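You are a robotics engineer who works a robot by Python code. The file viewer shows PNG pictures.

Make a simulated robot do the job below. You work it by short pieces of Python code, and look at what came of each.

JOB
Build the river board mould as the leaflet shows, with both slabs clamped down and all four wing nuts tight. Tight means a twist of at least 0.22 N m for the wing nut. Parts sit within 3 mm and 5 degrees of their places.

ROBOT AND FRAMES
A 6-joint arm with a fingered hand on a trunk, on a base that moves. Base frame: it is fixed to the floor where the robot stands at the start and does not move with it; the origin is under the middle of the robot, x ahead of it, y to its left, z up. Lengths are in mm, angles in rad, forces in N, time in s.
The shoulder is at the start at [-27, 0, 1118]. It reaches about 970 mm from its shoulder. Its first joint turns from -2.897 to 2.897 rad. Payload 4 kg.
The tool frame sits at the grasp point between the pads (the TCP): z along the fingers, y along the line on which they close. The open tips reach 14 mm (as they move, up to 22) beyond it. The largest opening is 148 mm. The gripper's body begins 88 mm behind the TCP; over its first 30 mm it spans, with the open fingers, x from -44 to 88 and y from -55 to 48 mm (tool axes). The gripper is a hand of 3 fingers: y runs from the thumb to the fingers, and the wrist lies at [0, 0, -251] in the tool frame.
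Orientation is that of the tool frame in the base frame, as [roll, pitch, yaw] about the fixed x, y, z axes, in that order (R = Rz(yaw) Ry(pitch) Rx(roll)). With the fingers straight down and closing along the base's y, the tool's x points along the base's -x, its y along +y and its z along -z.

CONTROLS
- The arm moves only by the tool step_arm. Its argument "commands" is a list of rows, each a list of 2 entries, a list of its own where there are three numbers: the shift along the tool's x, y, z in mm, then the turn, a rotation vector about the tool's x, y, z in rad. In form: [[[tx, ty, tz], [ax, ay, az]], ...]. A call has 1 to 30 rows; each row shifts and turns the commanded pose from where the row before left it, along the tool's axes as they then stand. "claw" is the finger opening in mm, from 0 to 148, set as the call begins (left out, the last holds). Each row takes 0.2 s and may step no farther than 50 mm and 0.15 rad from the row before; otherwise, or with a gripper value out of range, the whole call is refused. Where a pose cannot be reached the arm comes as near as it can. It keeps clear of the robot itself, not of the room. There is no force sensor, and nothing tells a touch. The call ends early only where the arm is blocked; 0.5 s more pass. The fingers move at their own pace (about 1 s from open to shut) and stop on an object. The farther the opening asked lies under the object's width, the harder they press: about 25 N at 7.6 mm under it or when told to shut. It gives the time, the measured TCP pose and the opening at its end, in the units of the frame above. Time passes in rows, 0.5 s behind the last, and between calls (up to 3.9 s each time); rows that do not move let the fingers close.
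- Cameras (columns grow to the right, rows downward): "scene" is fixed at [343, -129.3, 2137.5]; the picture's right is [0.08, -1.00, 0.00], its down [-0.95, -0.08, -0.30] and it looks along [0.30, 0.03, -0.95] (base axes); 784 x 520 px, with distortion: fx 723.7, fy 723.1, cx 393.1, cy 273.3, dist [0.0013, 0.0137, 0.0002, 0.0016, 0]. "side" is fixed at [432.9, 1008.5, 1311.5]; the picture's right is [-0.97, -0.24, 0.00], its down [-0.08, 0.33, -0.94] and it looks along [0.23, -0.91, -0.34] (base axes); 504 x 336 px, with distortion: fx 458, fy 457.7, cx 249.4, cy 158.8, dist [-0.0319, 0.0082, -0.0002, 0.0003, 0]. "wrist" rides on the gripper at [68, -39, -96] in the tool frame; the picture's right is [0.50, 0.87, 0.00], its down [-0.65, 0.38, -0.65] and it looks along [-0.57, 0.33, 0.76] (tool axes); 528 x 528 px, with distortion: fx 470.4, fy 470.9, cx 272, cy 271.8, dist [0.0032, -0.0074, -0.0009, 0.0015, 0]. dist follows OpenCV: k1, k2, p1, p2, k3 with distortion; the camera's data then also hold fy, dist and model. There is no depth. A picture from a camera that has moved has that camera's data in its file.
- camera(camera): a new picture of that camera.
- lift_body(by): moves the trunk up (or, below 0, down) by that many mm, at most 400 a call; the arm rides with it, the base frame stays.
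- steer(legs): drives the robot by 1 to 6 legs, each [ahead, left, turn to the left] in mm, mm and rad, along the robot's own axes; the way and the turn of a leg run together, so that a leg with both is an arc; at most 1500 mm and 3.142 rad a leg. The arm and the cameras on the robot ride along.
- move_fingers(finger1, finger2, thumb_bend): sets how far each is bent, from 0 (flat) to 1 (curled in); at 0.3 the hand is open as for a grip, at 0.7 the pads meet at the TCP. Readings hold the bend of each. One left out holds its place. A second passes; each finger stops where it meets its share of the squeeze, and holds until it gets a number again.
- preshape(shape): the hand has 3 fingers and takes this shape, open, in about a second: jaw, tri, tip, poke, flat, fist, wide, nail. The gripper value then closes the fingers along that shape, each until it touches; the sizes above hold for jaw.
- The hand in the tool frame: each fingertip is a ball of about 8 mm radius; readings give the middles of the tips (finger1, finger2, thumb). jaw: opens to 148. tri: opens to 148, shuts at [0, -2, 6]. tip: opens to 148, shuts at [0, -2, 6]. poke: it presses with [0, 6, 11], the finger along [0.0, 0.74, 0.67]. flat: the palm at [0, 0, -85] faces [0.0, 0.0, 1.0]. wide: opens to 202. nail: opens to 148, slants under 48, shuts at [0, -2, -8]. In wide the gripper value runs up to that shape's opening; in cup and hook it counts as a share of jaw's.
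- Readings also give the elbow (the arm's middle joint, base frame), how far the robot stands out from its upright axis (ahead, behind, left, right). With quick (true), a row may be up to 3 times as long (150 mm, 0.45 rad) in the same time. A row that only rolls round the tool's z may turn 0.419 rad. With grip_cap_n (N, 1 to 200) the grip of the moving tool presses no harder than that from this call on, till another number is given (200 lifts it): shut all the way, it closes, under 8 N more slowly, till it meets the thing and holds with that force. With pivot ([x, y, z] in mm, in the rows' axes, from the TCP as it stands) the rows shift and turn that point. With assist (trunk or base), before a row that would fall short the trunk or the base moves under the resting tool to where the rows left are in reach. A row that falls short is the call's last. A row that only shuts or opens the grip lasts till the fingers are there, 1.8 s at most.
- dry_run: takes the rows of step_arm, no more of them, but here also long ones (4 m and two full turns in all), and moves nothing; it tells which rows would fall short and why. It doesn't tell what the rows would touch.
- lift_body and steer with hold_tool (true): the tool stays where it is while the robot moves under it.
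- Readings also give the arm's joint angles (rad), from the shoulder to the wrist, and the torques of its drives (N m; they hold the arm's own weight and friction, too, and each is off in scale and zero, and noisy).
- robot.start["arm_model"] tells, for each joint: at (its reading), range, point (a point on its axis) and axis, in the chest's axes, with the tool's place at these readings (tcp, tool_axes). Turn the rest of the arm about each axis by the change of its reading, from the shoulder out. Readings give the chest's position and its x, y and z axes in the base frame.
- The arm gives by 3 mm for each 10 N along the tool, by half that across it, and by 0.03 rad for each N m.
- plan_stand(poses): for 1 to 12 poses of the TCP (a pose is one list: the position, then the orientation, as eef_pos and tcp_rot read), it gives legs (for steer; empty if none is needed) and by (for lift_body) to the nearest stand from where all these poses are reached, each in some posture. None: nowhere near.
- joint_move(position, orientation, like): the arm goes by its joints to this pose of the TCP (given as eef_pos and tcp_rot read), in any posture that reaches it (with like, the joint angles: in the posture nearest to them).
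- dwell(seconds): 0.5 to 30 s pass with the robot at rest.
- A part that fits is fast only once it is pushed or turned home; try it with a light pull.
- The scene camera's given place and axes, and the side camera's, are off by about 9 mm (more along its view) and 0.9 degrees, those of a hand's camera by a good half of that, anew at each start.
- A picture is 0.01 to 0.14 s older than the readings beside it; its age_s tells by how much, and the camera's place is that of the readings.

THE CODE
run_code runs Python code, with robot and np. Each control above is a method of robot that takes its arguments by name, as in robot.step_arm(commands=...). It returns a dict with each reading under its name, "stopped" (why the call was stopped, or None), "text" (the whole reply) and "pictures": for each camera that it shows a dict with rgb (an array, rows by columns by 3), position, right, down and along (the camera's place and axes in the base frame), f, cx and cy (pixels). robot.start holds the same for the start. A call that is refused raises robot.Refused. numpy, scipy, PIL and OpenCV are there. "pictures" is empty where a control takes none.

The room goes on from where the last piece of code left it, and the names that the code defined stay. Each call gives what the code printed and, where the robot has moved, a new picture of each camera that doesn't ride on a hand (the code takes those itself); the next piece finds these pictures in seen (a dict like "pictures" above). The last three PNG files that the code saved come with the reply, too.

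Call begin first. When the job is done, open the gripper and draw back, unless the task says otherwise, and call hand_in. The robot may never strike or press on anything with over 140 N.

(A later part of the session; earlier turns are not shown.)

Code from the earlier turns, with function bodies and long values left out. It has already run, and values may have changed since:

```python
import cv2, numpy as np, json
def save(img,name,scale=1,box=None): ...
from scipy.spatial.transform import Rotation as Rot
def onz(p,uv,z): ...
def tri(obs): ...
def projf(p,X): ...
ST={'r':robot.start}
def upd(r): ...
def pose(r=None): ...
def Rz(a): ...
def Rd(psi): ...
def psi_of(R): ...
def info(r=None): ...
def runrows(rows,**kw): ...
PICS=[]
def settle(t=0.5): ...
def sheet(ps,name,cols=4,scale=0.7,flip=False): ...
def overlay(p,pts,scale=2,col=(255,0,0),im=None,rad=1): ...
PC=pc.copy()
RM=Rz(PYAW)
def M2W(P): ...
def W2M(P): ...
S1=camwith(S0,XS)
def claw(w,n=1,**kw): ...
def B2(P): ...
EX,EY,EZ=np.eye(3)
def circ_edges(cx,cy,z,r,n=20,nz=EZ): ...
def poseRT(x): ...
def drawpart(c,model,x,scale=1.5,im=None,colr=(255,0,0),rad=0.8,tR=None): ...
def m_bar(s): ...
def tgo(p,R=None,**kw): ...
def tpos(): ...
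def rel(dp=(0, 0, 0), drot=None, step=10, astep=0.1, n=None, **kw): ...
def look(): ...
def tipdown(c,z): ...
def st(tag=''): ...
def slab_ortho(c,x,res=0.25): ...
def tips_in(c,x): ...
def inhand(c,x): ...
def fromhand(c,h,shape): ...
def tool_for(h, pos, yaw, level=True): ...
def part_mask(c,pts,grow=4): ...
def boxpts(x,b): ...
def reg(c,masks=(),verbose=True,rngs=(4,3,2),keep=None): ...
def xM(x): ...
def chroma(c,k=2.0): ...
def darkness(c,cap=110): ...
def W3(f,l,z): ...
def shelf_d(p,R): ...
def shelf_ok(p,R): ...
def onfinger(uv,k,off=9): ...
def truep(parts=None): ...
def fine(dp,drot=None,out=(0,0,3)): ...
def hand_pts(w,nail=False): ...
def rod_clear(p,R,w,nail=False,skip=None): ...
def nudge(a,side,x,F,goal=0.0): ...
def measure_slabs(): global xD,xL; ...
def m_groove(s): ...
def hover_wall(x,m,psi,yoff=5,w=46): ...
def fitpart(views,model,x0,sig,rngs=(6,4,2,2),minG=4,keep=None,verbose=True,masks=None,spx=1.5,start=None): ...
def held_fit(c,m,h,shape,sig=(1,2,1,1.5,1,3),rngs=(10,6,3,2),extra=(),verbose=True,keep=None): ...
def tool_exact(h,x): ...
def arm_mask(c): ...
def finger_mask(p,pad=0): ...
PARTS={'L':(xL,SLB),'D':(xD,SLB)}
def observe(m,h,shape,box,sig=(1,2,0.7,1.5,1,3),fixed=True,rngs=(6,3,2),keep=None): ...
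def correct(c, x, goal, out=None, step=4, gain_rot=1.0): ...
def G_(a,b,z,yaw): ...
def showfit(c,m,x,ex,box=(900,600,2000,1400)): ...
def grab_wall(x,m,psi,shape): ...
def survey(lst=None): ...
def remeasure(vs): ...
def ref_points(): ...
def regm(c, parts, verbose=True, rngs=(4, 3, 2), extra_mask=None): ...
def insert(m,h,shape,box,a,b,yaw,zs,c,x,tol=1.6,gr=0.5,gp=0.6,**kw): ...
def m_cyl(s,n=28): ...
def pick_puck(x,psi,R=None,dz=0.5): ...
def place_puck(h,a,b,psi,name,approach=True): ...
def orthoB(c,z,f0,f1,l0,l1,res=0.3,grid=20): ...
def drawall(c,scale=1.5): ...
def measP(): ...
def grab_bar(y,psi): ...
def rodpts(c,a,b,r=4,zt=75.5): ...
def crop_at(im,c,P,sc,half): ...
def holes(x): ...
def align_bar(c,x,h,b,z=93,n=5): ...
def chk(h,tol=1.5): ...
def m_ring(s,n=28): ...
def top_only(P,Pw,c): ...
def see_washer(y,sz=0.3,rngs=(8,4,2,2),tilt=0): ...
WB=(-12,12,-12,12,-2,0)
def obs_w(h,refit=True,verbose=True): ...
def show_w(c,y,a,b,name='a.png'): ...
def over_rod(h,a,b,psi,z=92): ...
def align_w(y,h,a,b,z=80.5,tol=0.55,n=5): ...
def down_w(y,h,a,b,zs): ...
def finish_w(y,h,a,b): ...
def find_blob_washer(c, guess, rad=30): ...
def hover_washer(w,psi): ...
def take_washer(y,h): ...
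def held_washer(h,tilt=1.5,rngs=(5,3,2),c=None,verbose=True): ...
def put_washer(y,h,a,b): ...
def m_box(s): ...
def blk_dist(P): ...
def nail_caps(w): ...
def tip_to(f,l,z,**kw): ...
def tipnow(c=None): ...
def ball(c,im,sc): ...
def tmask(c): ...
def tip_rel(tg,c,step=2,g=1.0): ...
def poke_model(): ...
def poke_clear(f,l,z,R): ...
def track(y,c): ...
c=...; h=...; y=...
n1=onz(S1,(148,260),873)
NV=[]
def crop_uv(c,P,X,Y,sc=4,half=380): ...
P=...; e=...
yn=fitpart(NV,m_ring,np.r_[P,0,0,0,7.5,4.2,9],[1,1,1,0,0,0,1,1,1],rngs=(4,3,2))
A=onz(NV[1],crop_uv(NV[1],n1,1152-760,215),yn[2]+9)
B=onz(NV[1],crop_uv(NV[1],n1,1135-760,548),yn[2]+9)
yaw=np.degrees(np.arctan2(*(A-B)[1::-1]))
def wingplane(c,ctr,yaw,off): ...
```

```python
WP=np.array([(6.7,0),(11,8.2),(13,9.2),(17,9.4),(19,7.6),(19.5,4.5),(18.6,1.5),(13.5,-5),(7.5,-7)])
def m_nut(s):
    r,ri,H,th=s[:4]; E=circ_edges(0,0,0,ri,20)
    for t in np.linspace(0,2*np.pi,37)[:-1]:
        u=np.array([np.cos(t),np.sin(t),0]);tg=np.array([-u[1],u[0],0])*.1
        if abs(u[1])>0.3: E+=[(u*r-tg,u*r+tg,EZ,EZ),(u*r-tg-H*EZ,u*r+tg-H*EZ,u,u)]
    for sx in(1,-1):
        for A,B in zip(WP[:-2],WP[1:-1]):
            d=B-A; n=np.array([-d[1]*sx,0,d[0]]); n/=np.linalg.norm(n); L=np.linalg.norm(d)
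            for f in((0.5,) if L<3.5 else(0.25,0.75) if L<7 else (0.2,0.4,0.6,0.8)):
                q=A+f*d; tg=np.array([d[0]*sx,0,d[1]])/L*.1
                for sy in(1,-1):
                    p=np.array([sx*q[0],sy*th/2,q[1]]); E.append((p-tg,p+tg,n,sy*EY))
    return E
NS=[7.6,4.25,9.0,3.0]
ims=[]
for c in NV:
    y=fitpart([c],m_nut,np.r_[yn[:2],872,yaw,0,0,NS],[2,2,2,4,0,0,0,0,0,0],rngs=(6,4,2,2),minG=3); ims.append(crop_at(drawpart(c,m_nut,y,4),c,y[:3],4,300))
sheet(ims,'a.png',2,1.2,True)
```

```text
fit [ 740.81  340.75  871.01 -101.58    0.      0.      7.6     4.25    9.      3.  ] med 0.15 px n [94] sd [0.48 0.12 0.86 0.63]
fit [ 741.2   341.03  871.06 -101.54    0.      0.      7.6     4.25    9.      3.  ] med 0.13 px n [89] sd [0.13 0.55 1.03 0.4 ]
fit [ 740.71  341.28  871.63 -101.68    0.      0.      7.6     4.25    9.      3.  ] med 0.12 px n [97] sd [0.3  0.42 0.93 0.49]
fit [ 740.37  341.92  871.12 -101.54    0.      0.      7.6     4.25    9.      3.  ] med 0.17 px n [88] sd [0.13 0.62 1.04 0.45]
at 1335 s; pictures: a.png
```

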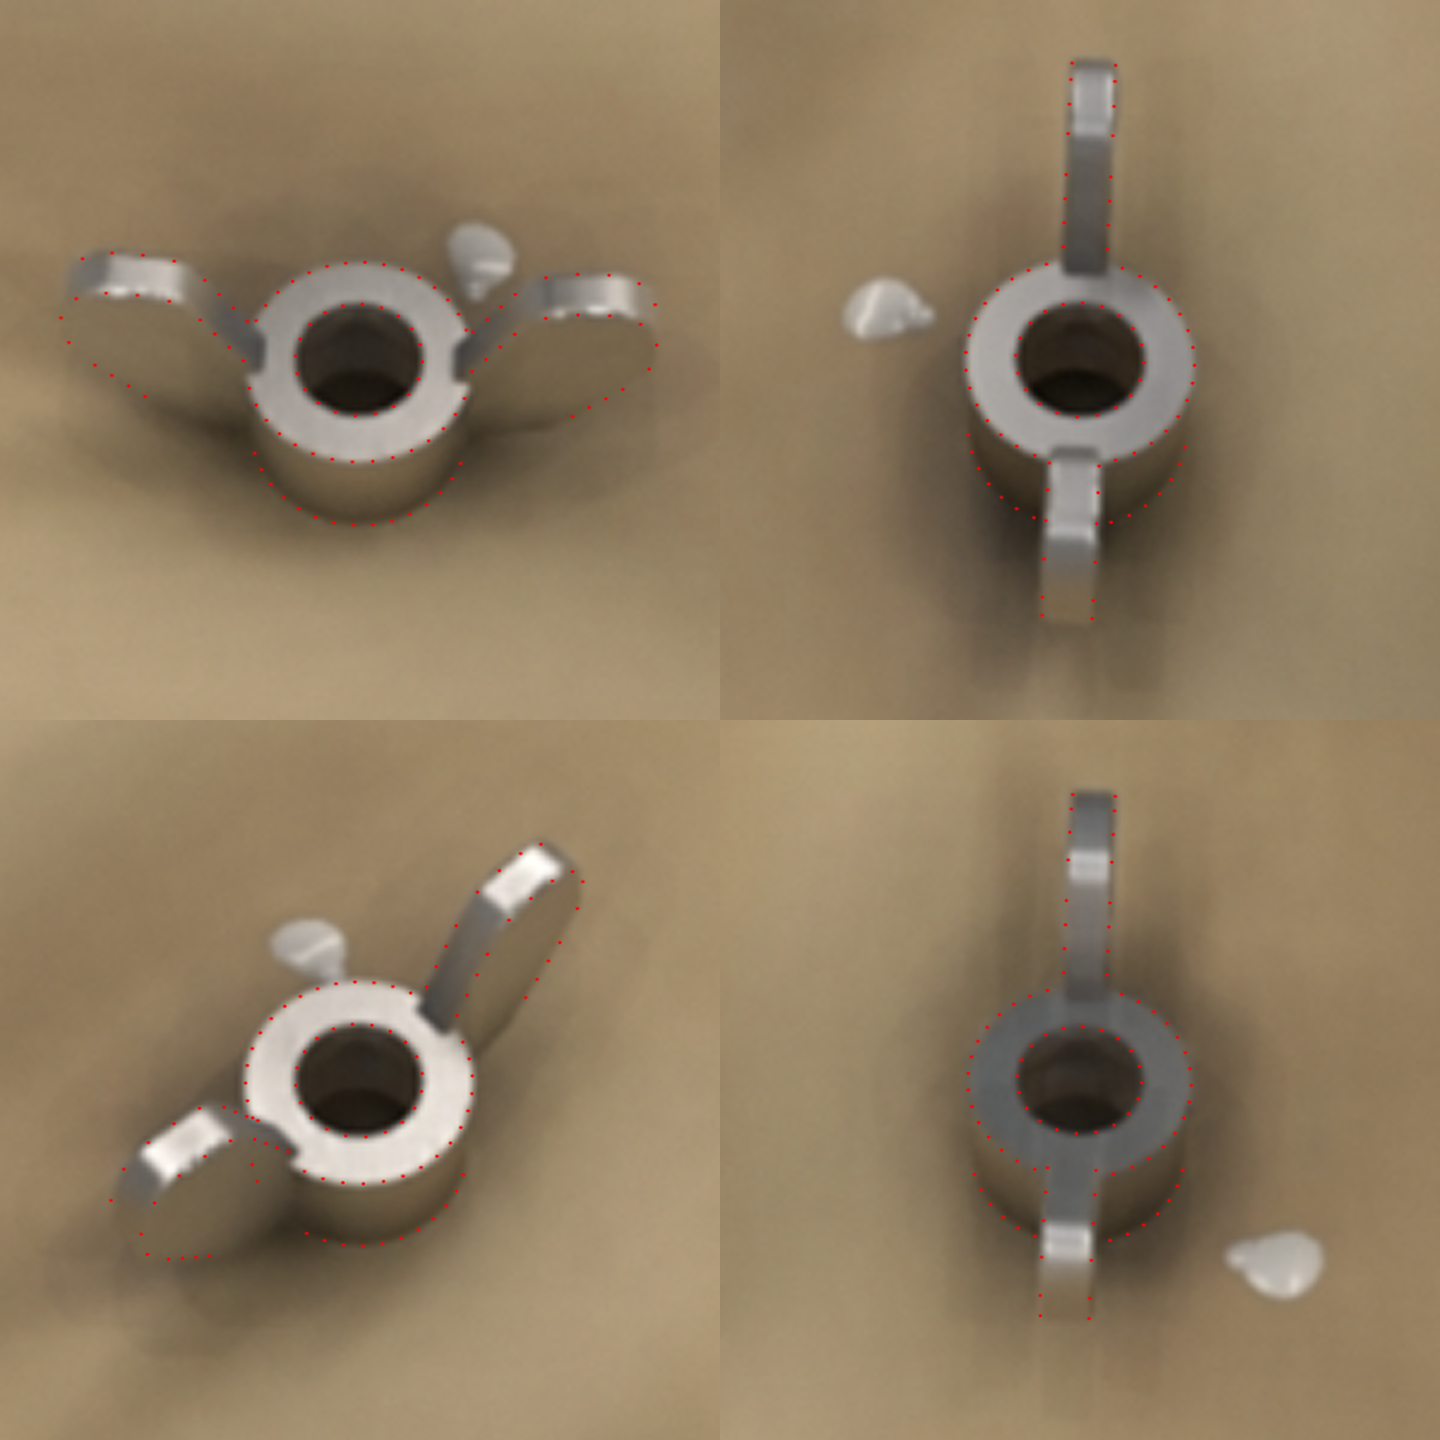

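```python
WP=WP*0.989; NS=[7.5,4.2,9.0,3.0]; NB=(-20,20,-8,8,-9,10)
def see_nut(y,sz=1,tilt=0,rngs=(6,4,2,2),c=None,pad=-3,verbose=True,syaw=4):
    c=look() if c is None else c
    y2=fitpart([c],m_nut,y,[2.5,2.5,sz,syaw,tilt,tilt,0,0,0,0],rngs=rngs,verbose=False,masks=[finger_mask(c,pad)],minG=3)
    h=inhand(c,y2); e=Rot.from_matrix(Rd(0)@h[1]).as_euler('ZYX',degrees=True); e[0]=(e[0]+90)%180-90
    if verbose: print('nut in hand',h[0].round(2),'ypr',e.round(1),'z %.1f'%y2[2],'fit %.2f %d'%ST['fit'],'tips',ST['r']['fingertips'],'tq',ST['r']['joint torques'][1])
    return c,y2,h
def show_n(c,y,name=None,sc=3,half=330):
    im=crop_at(drawpart(c,m_nut,y,sc),c,y[:3],sc,half)
    if name: save(im[::-1,::-1],name)
    return im
y=np.r_[740.8,341.2,872.2,-101.6,0,0,NS]
tgo(np.r_[y[:2],925],step=20); upd(robot.preshape(shape='nail')); claw(36,2); tgo(np.r_[y[:2],925],Rd(-101.6)); Rt=pose()[1]
tgo(y[:3]+[0,0,22]+Rt@[0,1.2,0],step=10); c,y,h=see_nut(y)
rel(pose()[1]@(h[0]-[0,-1.2,0]),step=6); c,y,h=see_nut(y); im1=show_n(c,y)
rel(pose()[1]@((h[0]-[0,-1.2,-9])*[.7,.7,1]),step=3); c,y,h=see_nut(y); tq0=ST['r']['joint torques'][1]
for i in range(5):
    rel((0,0,-1.0),step=2); c,y,h=see_nut(y)
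    if ST['r']['joint torques'][1]-tq0>0.8: break
sheet([im1,show_n(c,y)],'a.png',2,1,True)
```

```text
nut in hand [ 0.41 -1.41 21.57] ypr [-0.1 -0.  -0.1] z 872.2 fit 0.20 97 tips [[22.3, 13.1, -8.2], [-21.7, 13.3, -7.7], [0.3, -25.1, -8.3]] tq -19.92
nut in hand [ 0.11 -2.54  0.61] ypr [ 0.1  0.  -0. ] z 872.2 fit 0.26 87 tips [[22.3, 13.1, -8.2], [-21.7, 13.3, -7.7], [0.3, -25.1, -8.3]] tq -20.61
nut in hand [ 0.27 -1.3  -8.84] ypr [ 0.4  0.  -0. ] z 872.8 fit 0.27 81 tips [[22.3, 13.1, -8.2], [-21.7, 13.3, -7.7], [0.3, -25.1, -8.3]] tq -20.15
nut in hand [  0.48  -1.44 -10.18] ypr [ 0.3 -0.  -0.1] z 872.8 fit 0.24 85 tips [[22.3, 13.1, -8.2], [-21.7, 13.3, -7.7], [0.3, -25.1, -8.3]] tq -20.28
nut in hand [  0.65  -1.54 -11.38] ypr [ 0.2 -0.  -0. ] z 872.6 fit 0.33 85 tips [[22.3, 13.1, -8.2], [-21.7, 13.3, -7.7], [0.3, -25.1, -8.3]] tq -20.23
nut in hand [  0.42  -1.4  -11.76] ypr [ 0.3 -0.  -0. ] z 872.6 fit 0.31 83 tips [[22.3, 13.1, -8.2], [-21.7, 13.3, -7.7], [0.3, -25.1, -8.3]] tq -19.76
nut in hand [  0.49  -1.05 -11.98] ypr [ 0.4 -0.   0. ] z 872.8 fit 0.32 82 tips [[21.5, 13.0, -7.9], [-22.7, 12.8, -7.6], [0.3, -25.1, -8.3]] tq -17.66
at 1353 s; pictures: scene, side, a.png
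```

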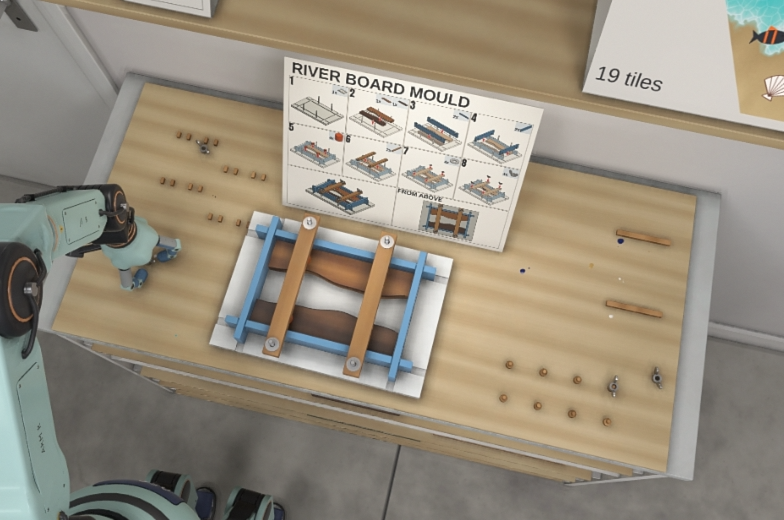

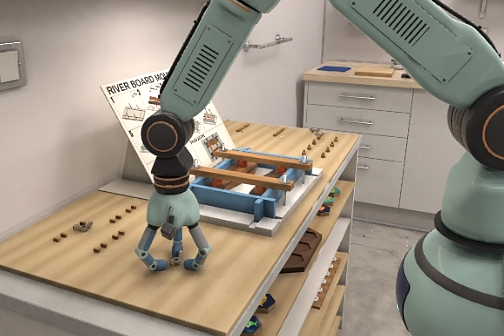

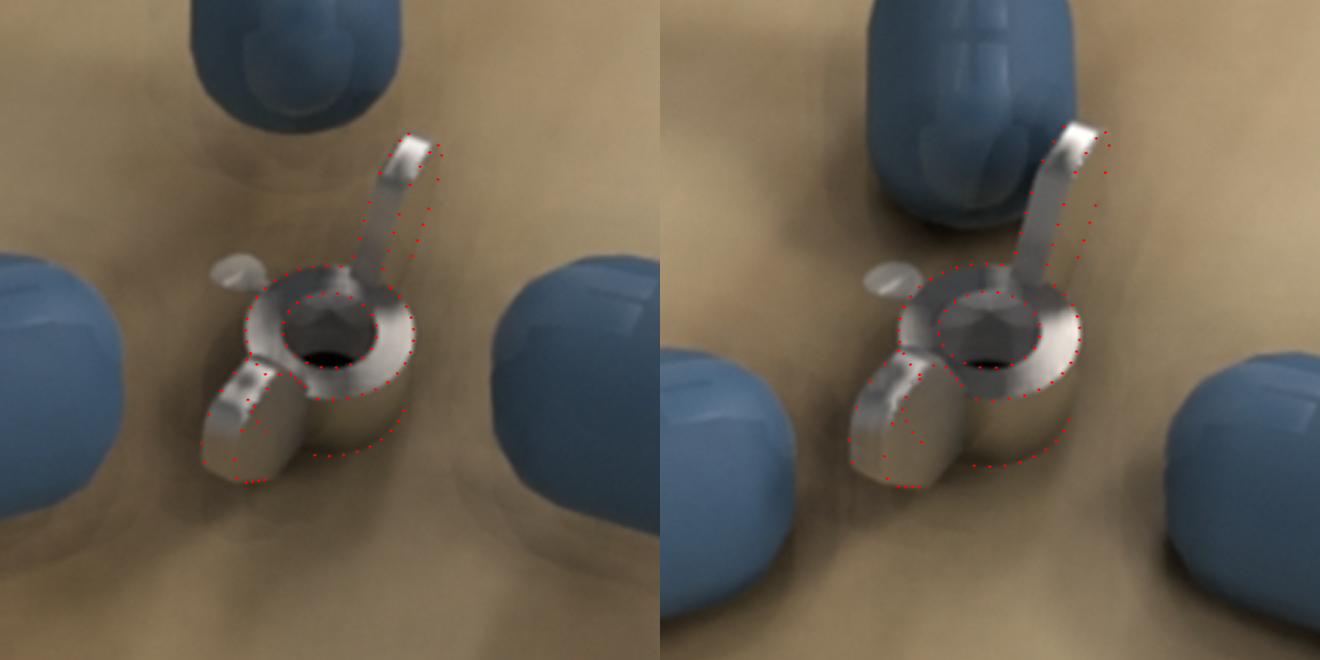

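```python
rel((0,0,1.4),step=2); claw(24,1,grip_cap_n=8); st(); claw(0,2); c,y,h=see_nut(y,tilt=3); im1=show_n(c,y); st()
rel((0,0,10),step=4); c=look(); c,y,h=see_nut(fromhand(c,h,NS),tilt=3,c=c); im2=show_n(c,y); st()
sheet([im1,im2],'a.png',2,1.2,True)
```

```text
p [741.516 339.648 860.942] w 28.8 tips [[17.8, 10.1, -8.7], [-17.8, 10.0, -8.6], [-0.3, -20.4, -9.0]] tq [0.33, -20.41, 0.74, -3.88, 0.03, 0.05, 0.11]
nut in hand [ -0.64  -1.62 -11.97] ypr [4.7 1.3 0.5] z 872.7 fit 0.36 35 tips [[9.9, 6.1, -8.8], [-11.3, 7.6, -8.9], [0.1, -14.1, -7.8]] tq -19.69
 p [741.516 339.648 860.642] w 11.0 tips [[9.9, 6.1, -8.8], [-11.3, 7.6, -8.9], [0.1, -14.1, -7.8]] tq [0.29, -19.69, 0.26, -3.64, 0.02, -0.02, 0.08]
nut in hand [ -0.36  -1.79 -12.01] ypr [2.9 0.8 0.7] z 881.6 fit 0.39 40 tips [[9.4, 6.4, -7.6], [-11.3, 7.6, -8.9], [-0.3, -15.7, -8.1]] tq -19.85
 p [741.016 339.848 869.242] w 10.9 tips [[9.4, 6.4, -7.6], [-11.3, 7.6, -8.9], [-0.3, -15.7, -8.1]] tq [0.58, -19.85, -0.01, -3.61, -0.02, 0.05, 0.11]
at 1357 s; pictures: scene, side, a.png
```

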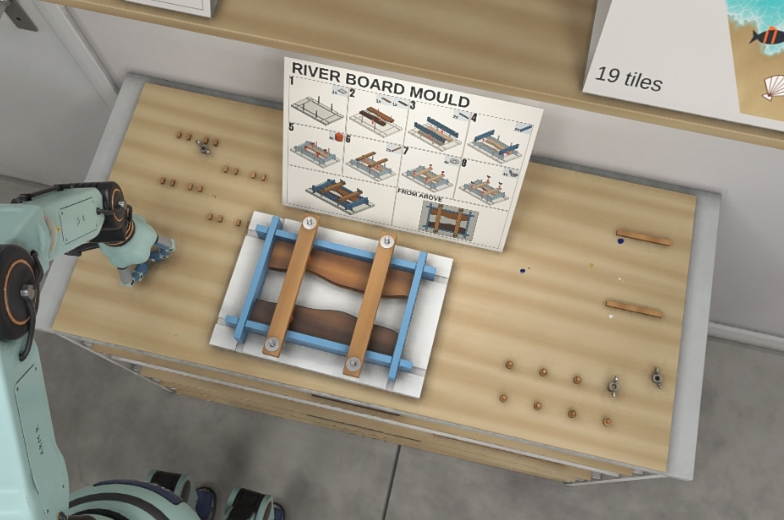

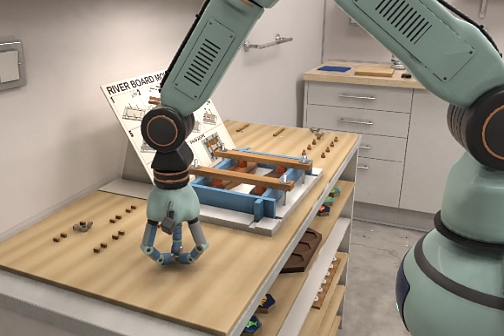

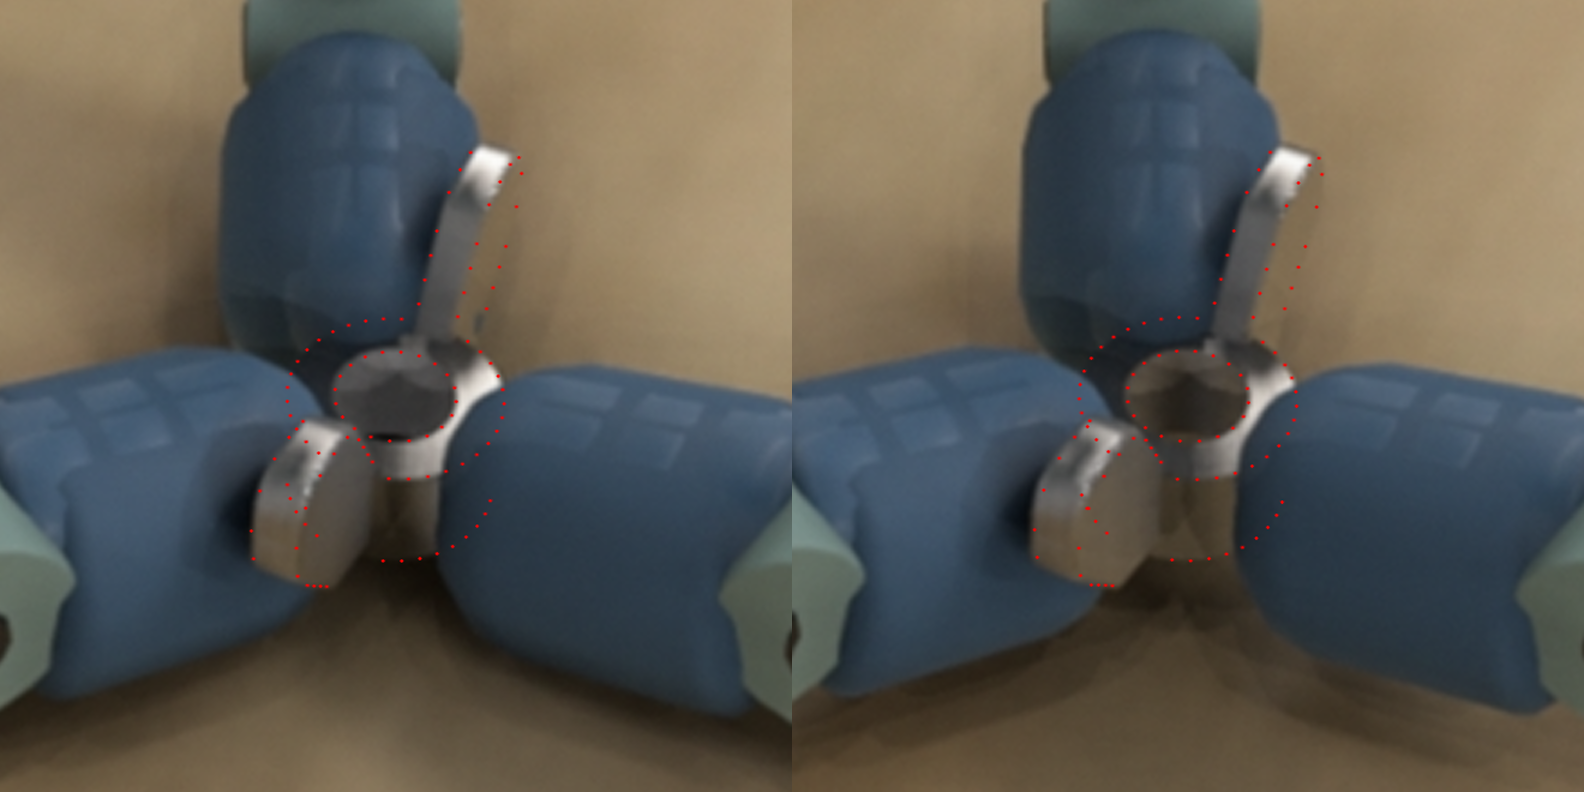

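```python
def washer_masks(): return None
def obs_n(h,refit=True,verbose=True,tilt=1.5):
    c=look(); c=regm(c,[(fromhand(c,h,NS),NB)]+list(PARTS.values())+[(np.r_[M2W([a,b,57]),0,0,0],WB) for a in(-112,112) for b in(-70,70)],verbose=False)
    y=fromhand(c,h,NS); h2=h
    if refit: c,y,h2=see_nut(y,sz=0.7,tilt=tilt,rngs=(4,2,2),c=c,verbose=False,syaw=3)
    if verbose: print('M',xM(y).round(2),'hand',h2[0].round(2),'fit %.2f %d'%ST['fit'],'reg',ST['reg'][0].round(1),ST['reg'][1],'tq',ST['r']['joint torques'][1],ST['r']['joint torques'][6],'w',ST['r']['width'],'J7',ST['r']['joint angles'][6])
    return c,y,h2
def show_nr(c,y,a,b,name=None,half=400):
    rp=rodpts(c,a,b); im=overlay(c,rp[rp[:,2]>PC[2]+57],3,(0,200,0),drawpart(c,m_nut,y,3),rad=1); im=crop_at(im,c,y[:3]-[0,0,8],3,half)
    if name: save(im[::-1,::-1],name)
    return im
rel((0,0,48),step=8); tgo(np.r_[tpos()[:2],1000],step=15); c=look(); c,y,h=see_nut(fromhand(c,h,NS),tilt=2,c=c)
a,b=-112,70
Rt=Rd(-40); P_=M2W([a,b,110])-Rt@h[0]; tgo(np.r_[P_[:2],1000],Rt,step=25); tgo(P_,Rt,step=12)
c,y,h=obs_n(h); show_nr(c,y,a,b,'a.png'); info()
```

```text
nut in hand [ -0.59  -1.7  -12.04] ypr [2.2 0.3 0.3] z 1011.1 fit 0.37 31 tips [[10.0, 5.9, -8.4], [-11.8, 6.4, -8.1], [-0.7, -15.1, -9.3]] tq -18.01
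M [-112.76   71.25  110.43  -26.87   -0.58    0.14] hand [ -0.57  -1.85 -12.09] fit 0.20 35 reg [ 1.  -0.4 -0.5] 285 tq -14.14 0.1 w 11.3 J7 -1.491
t 1365.3 p [589.   85.5 979.4] psi -40.0 z [ 0.002  0.002 -1.   ] w 11.3 q [0.424, 0.271, 0.0, 2.143, 0.075, 0.635, -1.491] base [259.6, 295.6, -0.136] trunk [-297.0, 19.0]
at 1365 s; pictures: scene, side, a.png
```

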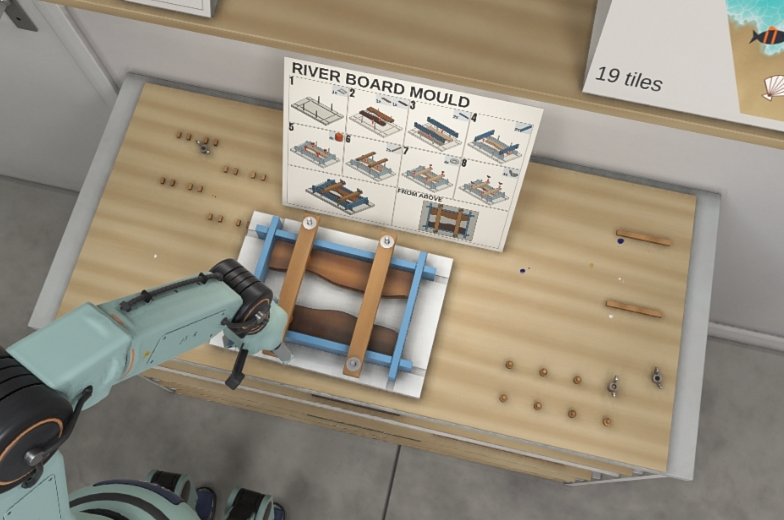

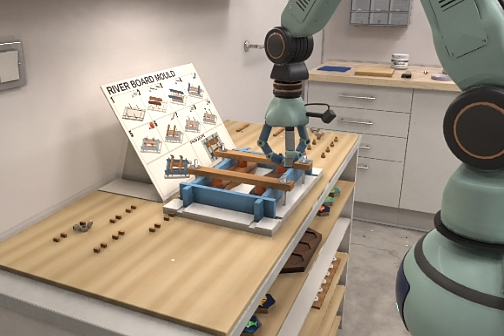

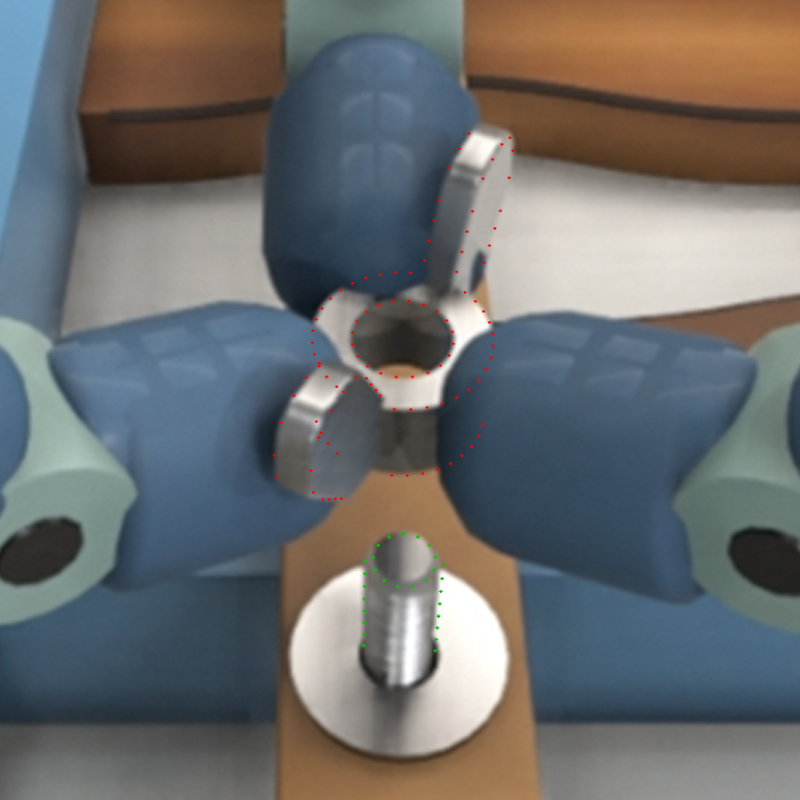

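```python
def align_n(y,h,a,b,z=88,tol=0.5,n=6):
    c=None
    for i in range(n):
        t,R=poseRT(y); bot=W2M(t-9*R[:,2]); e=np.array([a,b,z-9])-bot
        if c is not None and np.linalg.norm(e[:2])<tol and abs(e[2])<1.3: break
        if np.linalg.norm(e)>4: rel(RM@e,step=5)
        else: fine(RM@(e*[.8,.8,1]),out=(2,2,2))
        c,y,h=obs_n(h)
    return c,y,h
def tqavg(n=4):
    T=[]
    for i in range(n): settle(0.5); T.append(ST['r']['joint torques'])
    return np.mean(T,0)
c,y,h=align_n(y,h,a,b); T0=tqavg(); print(T0); ims=[show_nr(c,y,a,b,half=260)]
for i in range(8):
    e=np.array([a,b])-xM(y)[:2]; rel(RM@np.r_[np.clip(e*.5,-.5,.5),-1.2],step=2); c,y,h=obs_n(h)
    if ST['r']['joint torques'][1]-T0[1]>1.3: break
ims.append(show_nr(c,y,a,b,half=260)); print(tqavg()-T0); sheet(ims,'a.png',2,1.5,True)
```

```text
M [-112.48   70.01   87.36  -27.02   -0.69   -0.04] hand [ -0.68  -1.9  -12.1 ] fit 0.22 35 reg [1.2 0.  0. ] 240 tq -15.37 0.08 w 11.2 J7 -1.499
[  1.    -14.812   0.29   -3.928   0.013   0.038   0.09 ]
M [-111.59   70.16   86.36  -26.98   -0.64   -0.14] hand [ -0.65  -1.92 -12.12] fit 0.23 34 reg [ 0.6 -0.   0.2] 235 tq -14.64 0.1 w 11.2 J7 -1.497
M [-111.61   70.22   85.29  -26.97   -0.62   -0.19] hand [ -0.63  -1.92 -12.14] fit 0.21 33 reg [ 0.1 -0.6 -0.3] 236 tq -15.54 0.09 w 11.2 J7 -1.497
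M [-112.32   69.52   83.98  -27.19   -0.24   -0.51] hand [ -0.57  -1.96 -12.18] fit 0.26 34 reg [ 0.5 -0.2  0. ] 236 tq -14.49 0.08 w 11.2 J7 -1.501
M [-112.17   69.41   83.08  -27.2    -0.31   -0.47] hand [ -0.64  -1.92 -12.16] fit 0.23 34 reg [ 1.4 -0.2 -0.6] 231 tq -15.26 0.08 w 11.2 J7 -1.501
M [-112.18   69.46   81.88  -27.17   -0.35   -0.4 ] hand [ -0.64  -1.92 -12.16] fit 0.23 32 reg [ 0.4  0.6 -0. ] 224 tq -15.24 0.05 w 11.2 J7 -1.501
M [-112.36   70.5    80.34  -27.13   -0.47   -0.4 ] hand [ -0.67  -1.92 -12.13] fit 0.27 33 reg [-0.2 -0.2 -0.8] 223 tq -14.9 0.06 w 11.2 J7 -1.499
M [-112.5    70.54   79.01  -27.16   -0.59   -0.32] hand [ -0.69  -1.91 -12.09] fit 0.23 33 reg [ 0.3  0.1 -0.3] 234 tq -15.45 0.11 w 11.2 J7 -1.499
M [-111.72   69.9    78.25  -27.42   -0.25   -0.47] hand [ -0.58  -1.91 -12.07] fit 0.22 30 reg [ 0.8 -0.6 -0.4] 220 tq -15.57 0.11 w 11.2 J7 -1.501
[ 0.058 -0.7    0.045 -0.612  0.06  -0.353 -0.027]
at 1379 s; pictures: scene, side, a.png
```

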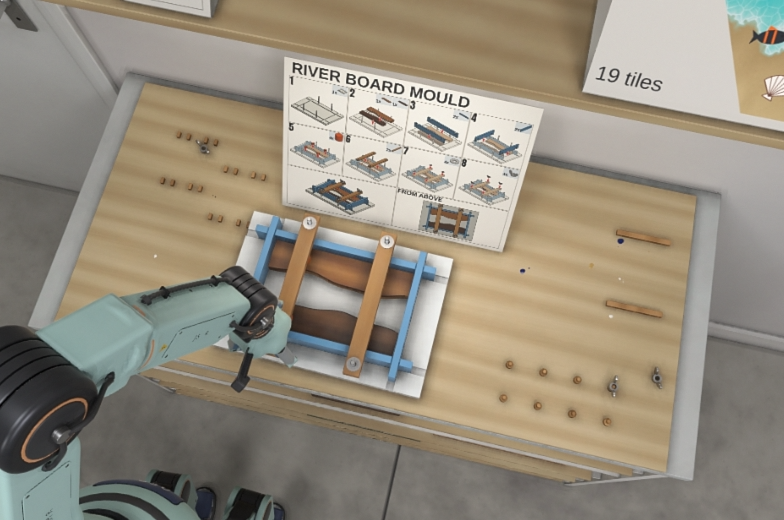

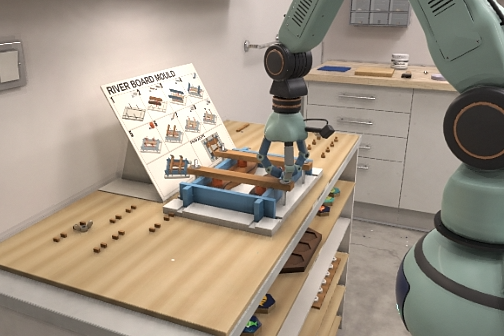

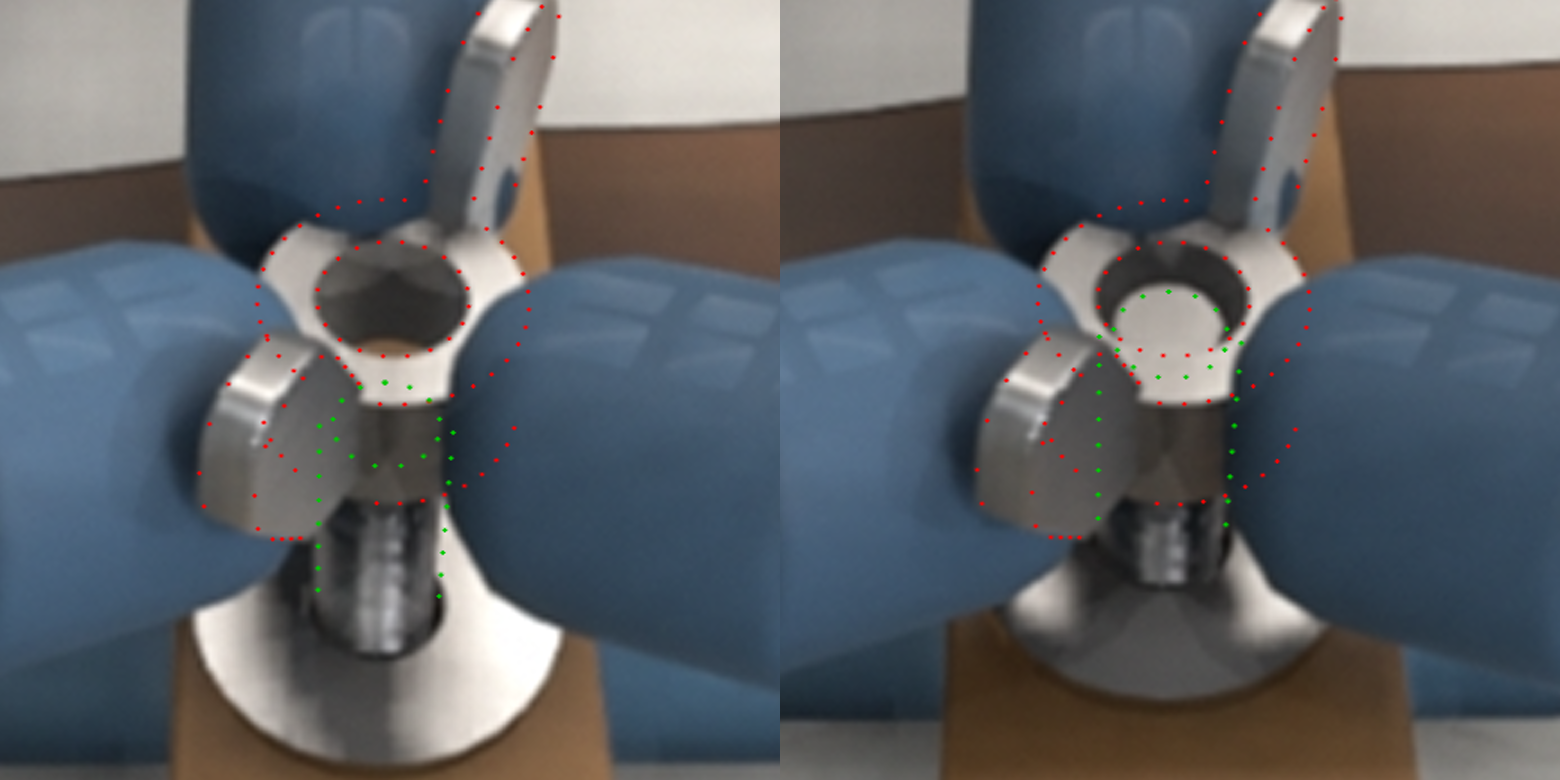

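```python
ims=[]
for i in range(10):
    e=np.array([a,b])-xM(y)[:2]; rel(RM@np.r_[np.clip(e*.5,-.5,.5),-1.2],step=2); c,y,h=obs_n(h); print('    ',(np.array(ST['r']['joint torques'])-T0).round(2))
    if ST['r']['joint torques'][1]-T0[1]>1.3 or h[0][2]<-13: break
ims.append(show_nr(c,y,a,b,half=260)); print(tqavg()-T0); sheet(ims,'a.png',1,1.5,True)
```

```text
M [-111.49   69.74   76.95  -28.04    0.69    0.25] hand [ -0.88  -1.93 -11.96] fit 0.35 34 reg [ 0.9 -0.1 -0.9] 237 tq -14.94 0.09 w 11.6 J7 -1.501
     [ 0.31 -0.13 -0.16  0.01  0.04 -0.08  0.  ]
M [-111.71   69.88   75.17  -27.91    1.18    0.66] hand [ -0.81  -1.92 -11.98] fit 0.26 36 reg [ 0.2 -0.1  0.2] 240 tq -14.88 0.1 w 11.6 J7 -1.501
     [-0.13 -0.07  0.06  0.23  0.02 -0.04  0.01]
M [-111.52   69.87   74.02  -27.83    1.44    0.94] hand [ -0.77  -1.91 -12.03] fit 0.22 37 reg [-0.6  0.1 -0.2] 228 tq -15.18 0.02 w 11.6 J7 -1.503
     [ 0.08 -0.37 -0.08 -0.02 -0.03  0.02 -0.07]
M [-112.2    70.1    73.4   -27.96    0.78    0.17] hand [ -0.27  -1.76 -12.14] fit 0.27 32 reg [ 0.2  0.4 -0.4] 206 tq -14.94 0.08 w 11.6 J7 -1.503
     [ 0.36 -0.13  0.27 -0.03  0.01 -0.02 -0.01]
M [-112.97   70.05   71.78  -27.79    0.84   -0.75] hand [  0.17  -1.96 -12.28] fit 0.27 26 reg [ 0.5  0.5 -0.8] 202 tq -15.86 0.08 w 11.6 J7 -1.503
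     [-0.51 -1.05 -0.12 -0.34  0.14 -0.21 -0.01]
M [-112.6    70.01   71.5   -28.03    0.58   -1.22] hand [ -0.09  -1.79 -12.43] fit 0.18 28 reg [ 0.7  0.5 -0.8] 183 tq -14.17 0.0 w 11.7 J7 -1.503
     [ 0.26  0.64 -0.22  0.26  0.08  0.03 -0.09]
M [-112.37   70.17   71.33  -28.04    0.32   -1.5 ] hand [ -0.02  -1.92 -12.52] fit 0.19 34 reg [-1.1 -0.  -0.6] 200 tq -14.77 0.03 w 12.2 J7 -1.503
     [-0.71  0.04  0.17  0.02  0.2  -0.37 -0.06]
M [-112.14   70.02   71.01  -27.96    0.41   -1.85] hand [ -0.17  -1.99 -12.69] fit 0.17 30 reg [ 0.  -0.2 -0.1] 176 tq -13.66 0.03 w 12.4 J7 -1.503
     [-0.1   1.15 -0.12  0.33  0.14 -0.49 -0.06]
M [-111.92   70.03   70.75  -27.94    0.47   -2.12] hand [ -0.47  -1.8  -12.83] fit 0.14 29 reg [-0.1 -0.7 -0.2] 174 tq -12.31 0.05 w 12.4 J7 -1.503
     [-0.35  2.5   0.27  1.12  0.03 -0.24 -0.04]
[-0.255  2.232 -0.03   1.135  0.118 -0.272 -0.02 ]
at 1390 s; pictures: scene, side, a.png
```

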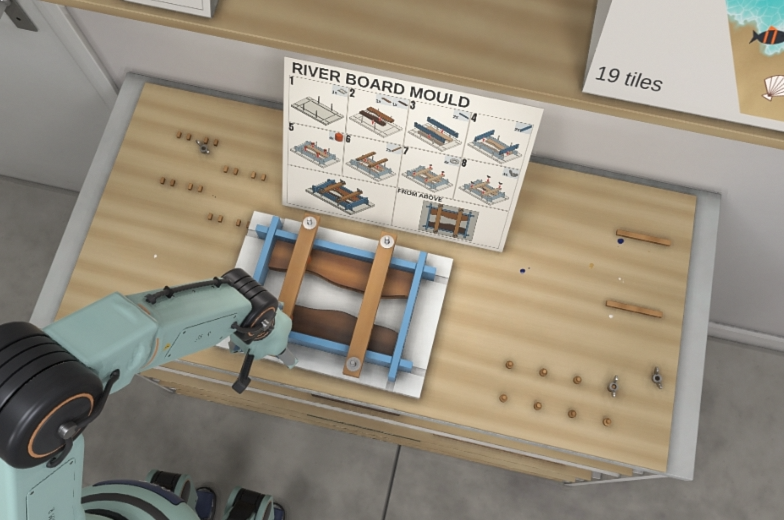

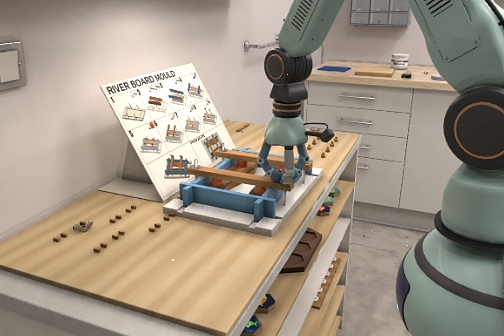

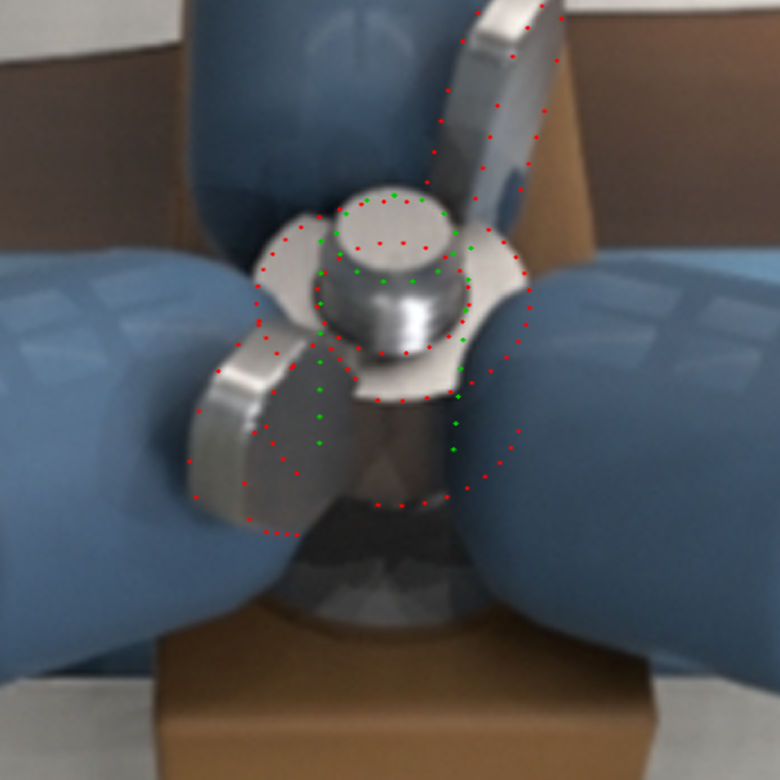

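```python
def turn(deg,dz=0,piv=(0,0,0),astep=0.14,**kw):
    n=int(np.ceil(abs(np.radians(deg))/astep)); rows=[[[0,0,dz/n],[0,0,np.radians(deg)/n]]]*n
    if np.any(piv): kw['pivot']=[float(v) for v in piv]
    return runrows(rows,**kw)
rel((0,0,1.2),step=2); c,y,h=obs_n(h); ims=[]
for i in range(3):
    turn(80,0.28,(-0.3,-1.9,0)); c,y,h=obs_n(h); print('    ',(np.array(ST['r']['joint torques'])-T0).round(2),ST['r']['fingertips']); ims.append(show_nr(c,y,a,b,half=260))
    if abs(ST['r']['joint torques'][6]-T0[6])>0.15: break
sheet(ims,'a.png',3,1,True)
```

```text
M [-112.14   70.13   71.13  -27.9     0.5    -2.18] hand [ -0.24  -1.92 -12.93] fit 0.14 32 reg [-0.  -0.7 -0.3] 214 tq -13.76 0.05 w 12.3 J7 -1.503
M [-111.54   69.11   70.26 -110.2     0.58   -1.49] hand [ -0.73  -1.74 -12.88] fit 0.43 21 reg [-0.3 -0.2 -0.8] 102 tq -14.31 0.05 w 12.2 J7 -0.11
     [ 0.65  0.5  -0.38  0.18 -0.11 -0.41 -0.04] [[10.7, 4.5, -8.8], [-9.7, 6.9, -8.7], [-0.2, -14.5, -8.5]]
M [-112.25   70.63   70.    169.12    1.14   -1.44] hand [ -1.19  -2.07 -12.83] fit 0.17 16 reg [ 0.2  0.3 -0.4] 72 tq -13.9 0.06 w 12.2 J7 1.279
     [ 0.69  0.91 -0.26  1.62 -0.02  0.26 -0.03] [[9.9, 5.9, -8.9], [-10.4, 6.6, -8.4], [-0.6, -14.2, -9.2]]
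M [-112.04   70.32   70.37   86.81    0.76   -1.09] hand [ -1.33  -1.34 -12.74] fit 0.45 22 reg [ 0.5 -0.3  0. ] 92 tq -13.63 0.13 w 12.1 J7 2.677
     [-0.93  1.18  0.27  1.36  0.31  0.28  0.04] [[9.9, 5.9, -8.9], [-11.3, 6.9, -9.2], [-0.6, -14.2, -9.2]]
at 1399 s; pictures: scene, side, a.png
```

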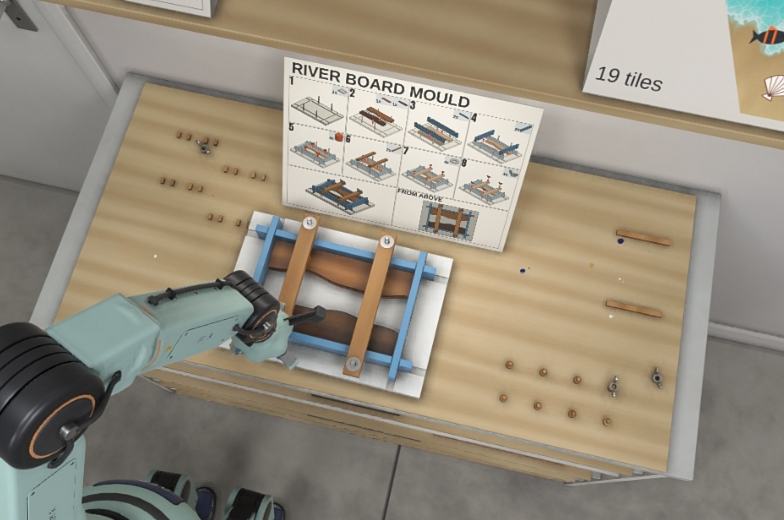

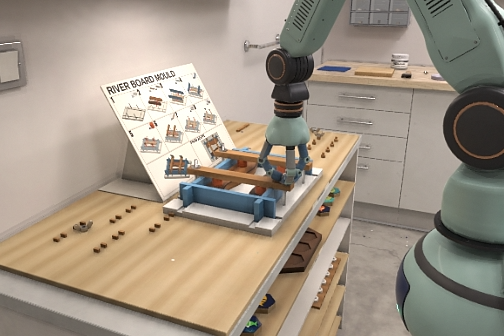

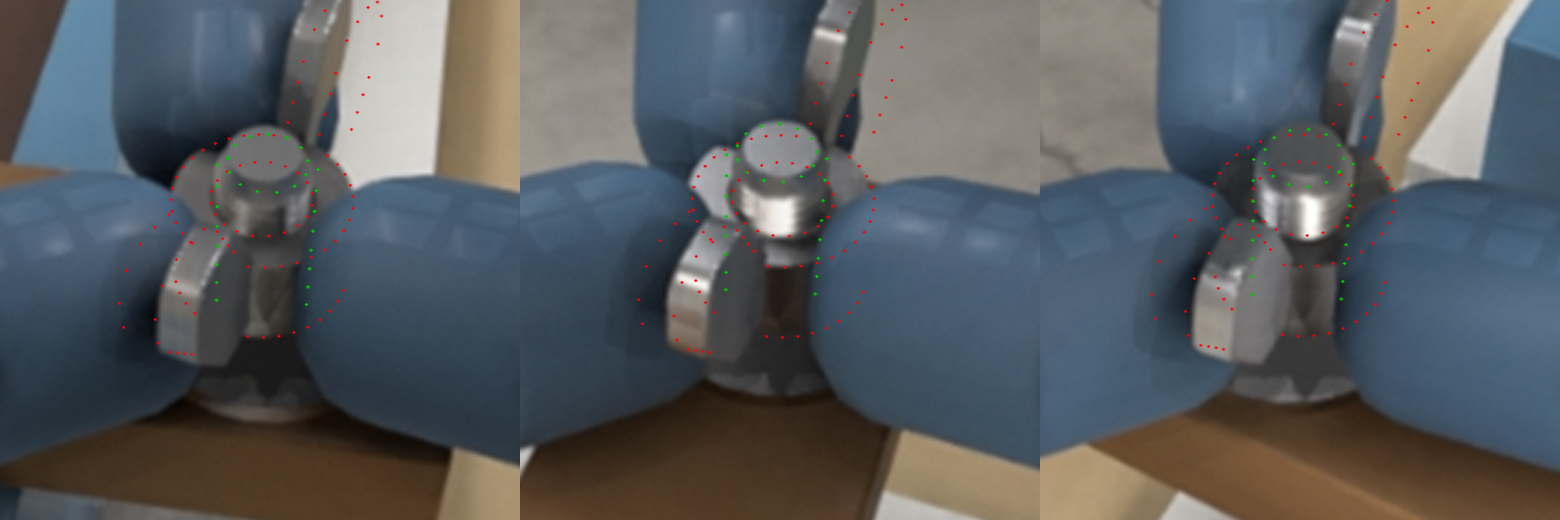

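```python
def reg_all(c,extra=()):
    return regm(c,list(extra)+list(PARTS.values())+[(np.r_[M2W([a,b,57]),0,0,0],WB) for a in(-112,112) for b in(-70,70)]+[(np.r_[M2W([a,b,68]),0,0,0],(-19,19,-19,19,-8,10)) for a,b in NUTS],verbose=False)
NUTS={}
def nut_on_rod(a,b,yaw,z,span=16,c=None,verbose=True):
    c=look() if c is None else c
    c=reg_all(c); mk=[finger_mask(c,-2)]; best=None
    for dy in np.arange(-span,span+1,8):
        x0=np.r_[M2W([a,b,z]),yaw+dy,0,0,NS]
        y=fitpart([c],m_nut,x0,[0.35,0.35,2,8,0,0,0,0,0,0],rngs=(6,3,2),verbose=False,masks=mk,minG=3); sc=ST['fit'][0]-0.012*ST['fit'][1]
        if best is None or sc<best[0]: best=(sc,y,ST['fit'])
    y=best[1]; ST['fit']=best[2]; NUTS[(a,b)]=y; h=inhand(c,y)
    if verbose: print('nut',(a,b),'M',xM(y)[:3].round(2),'yaw %.1f'%y[3],'in hand',h[0].round(1),'fit %.2f %d'%ST['fit'],'reg',ST['reg'][1],'psi %.1f'%psi_of(pose()[1]),'J7',ST['r']['joint angles'][6])
    return c,y,h
def wind(deg,**kw):
    n=int(np.ceil(abs(np.radians(deg))/0.41)); return runrows([[[0,0,0],[0,0,np.radians(deg)/n]]]*n,**kw)
NUTS[(a,b)]=y
rel((0,0,0.6),step=2); claw(46,2); st(); c1=look()
wind(-188); c,y,h=nut_on_rod(a,b,-270,70.3); st()
sheet([c1['rgb'],drawpart(c,m_nut,y,1)],'b.png',2,1.5,True); show_nr(c,y,a,b,'a.png')
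```

```text
p [588.716  80.448 936.942] w 48.0 tips [[26.4, 15.7, -7.8], [-28.7, 15.8, -10.2], [-0.7, -31.2, -7.7]] tq [1.3, -15.65, 0.01, -3.84, -0.05, -0.01, 0.06]
nut (-112, 70) M [-111.79   70.25   70.05] yaw -272.5 in hand [  0.1   1.7 -12.7] fit 0.28 78 reg 226 psi -92.2 J7 -0.604
 p [587.616  79.848 937.342] w 47.9 tips [[27.1, 14.7, -7.7], [-28.7, 15.8, -10.2], [-0.7, -31.2, -7.7]] tq [0.94, -14.68, 0.37, -3.9, 0.0, 0.02, 0.13]
at 1404 s; pictures: scene, side, b.png, a.png
```

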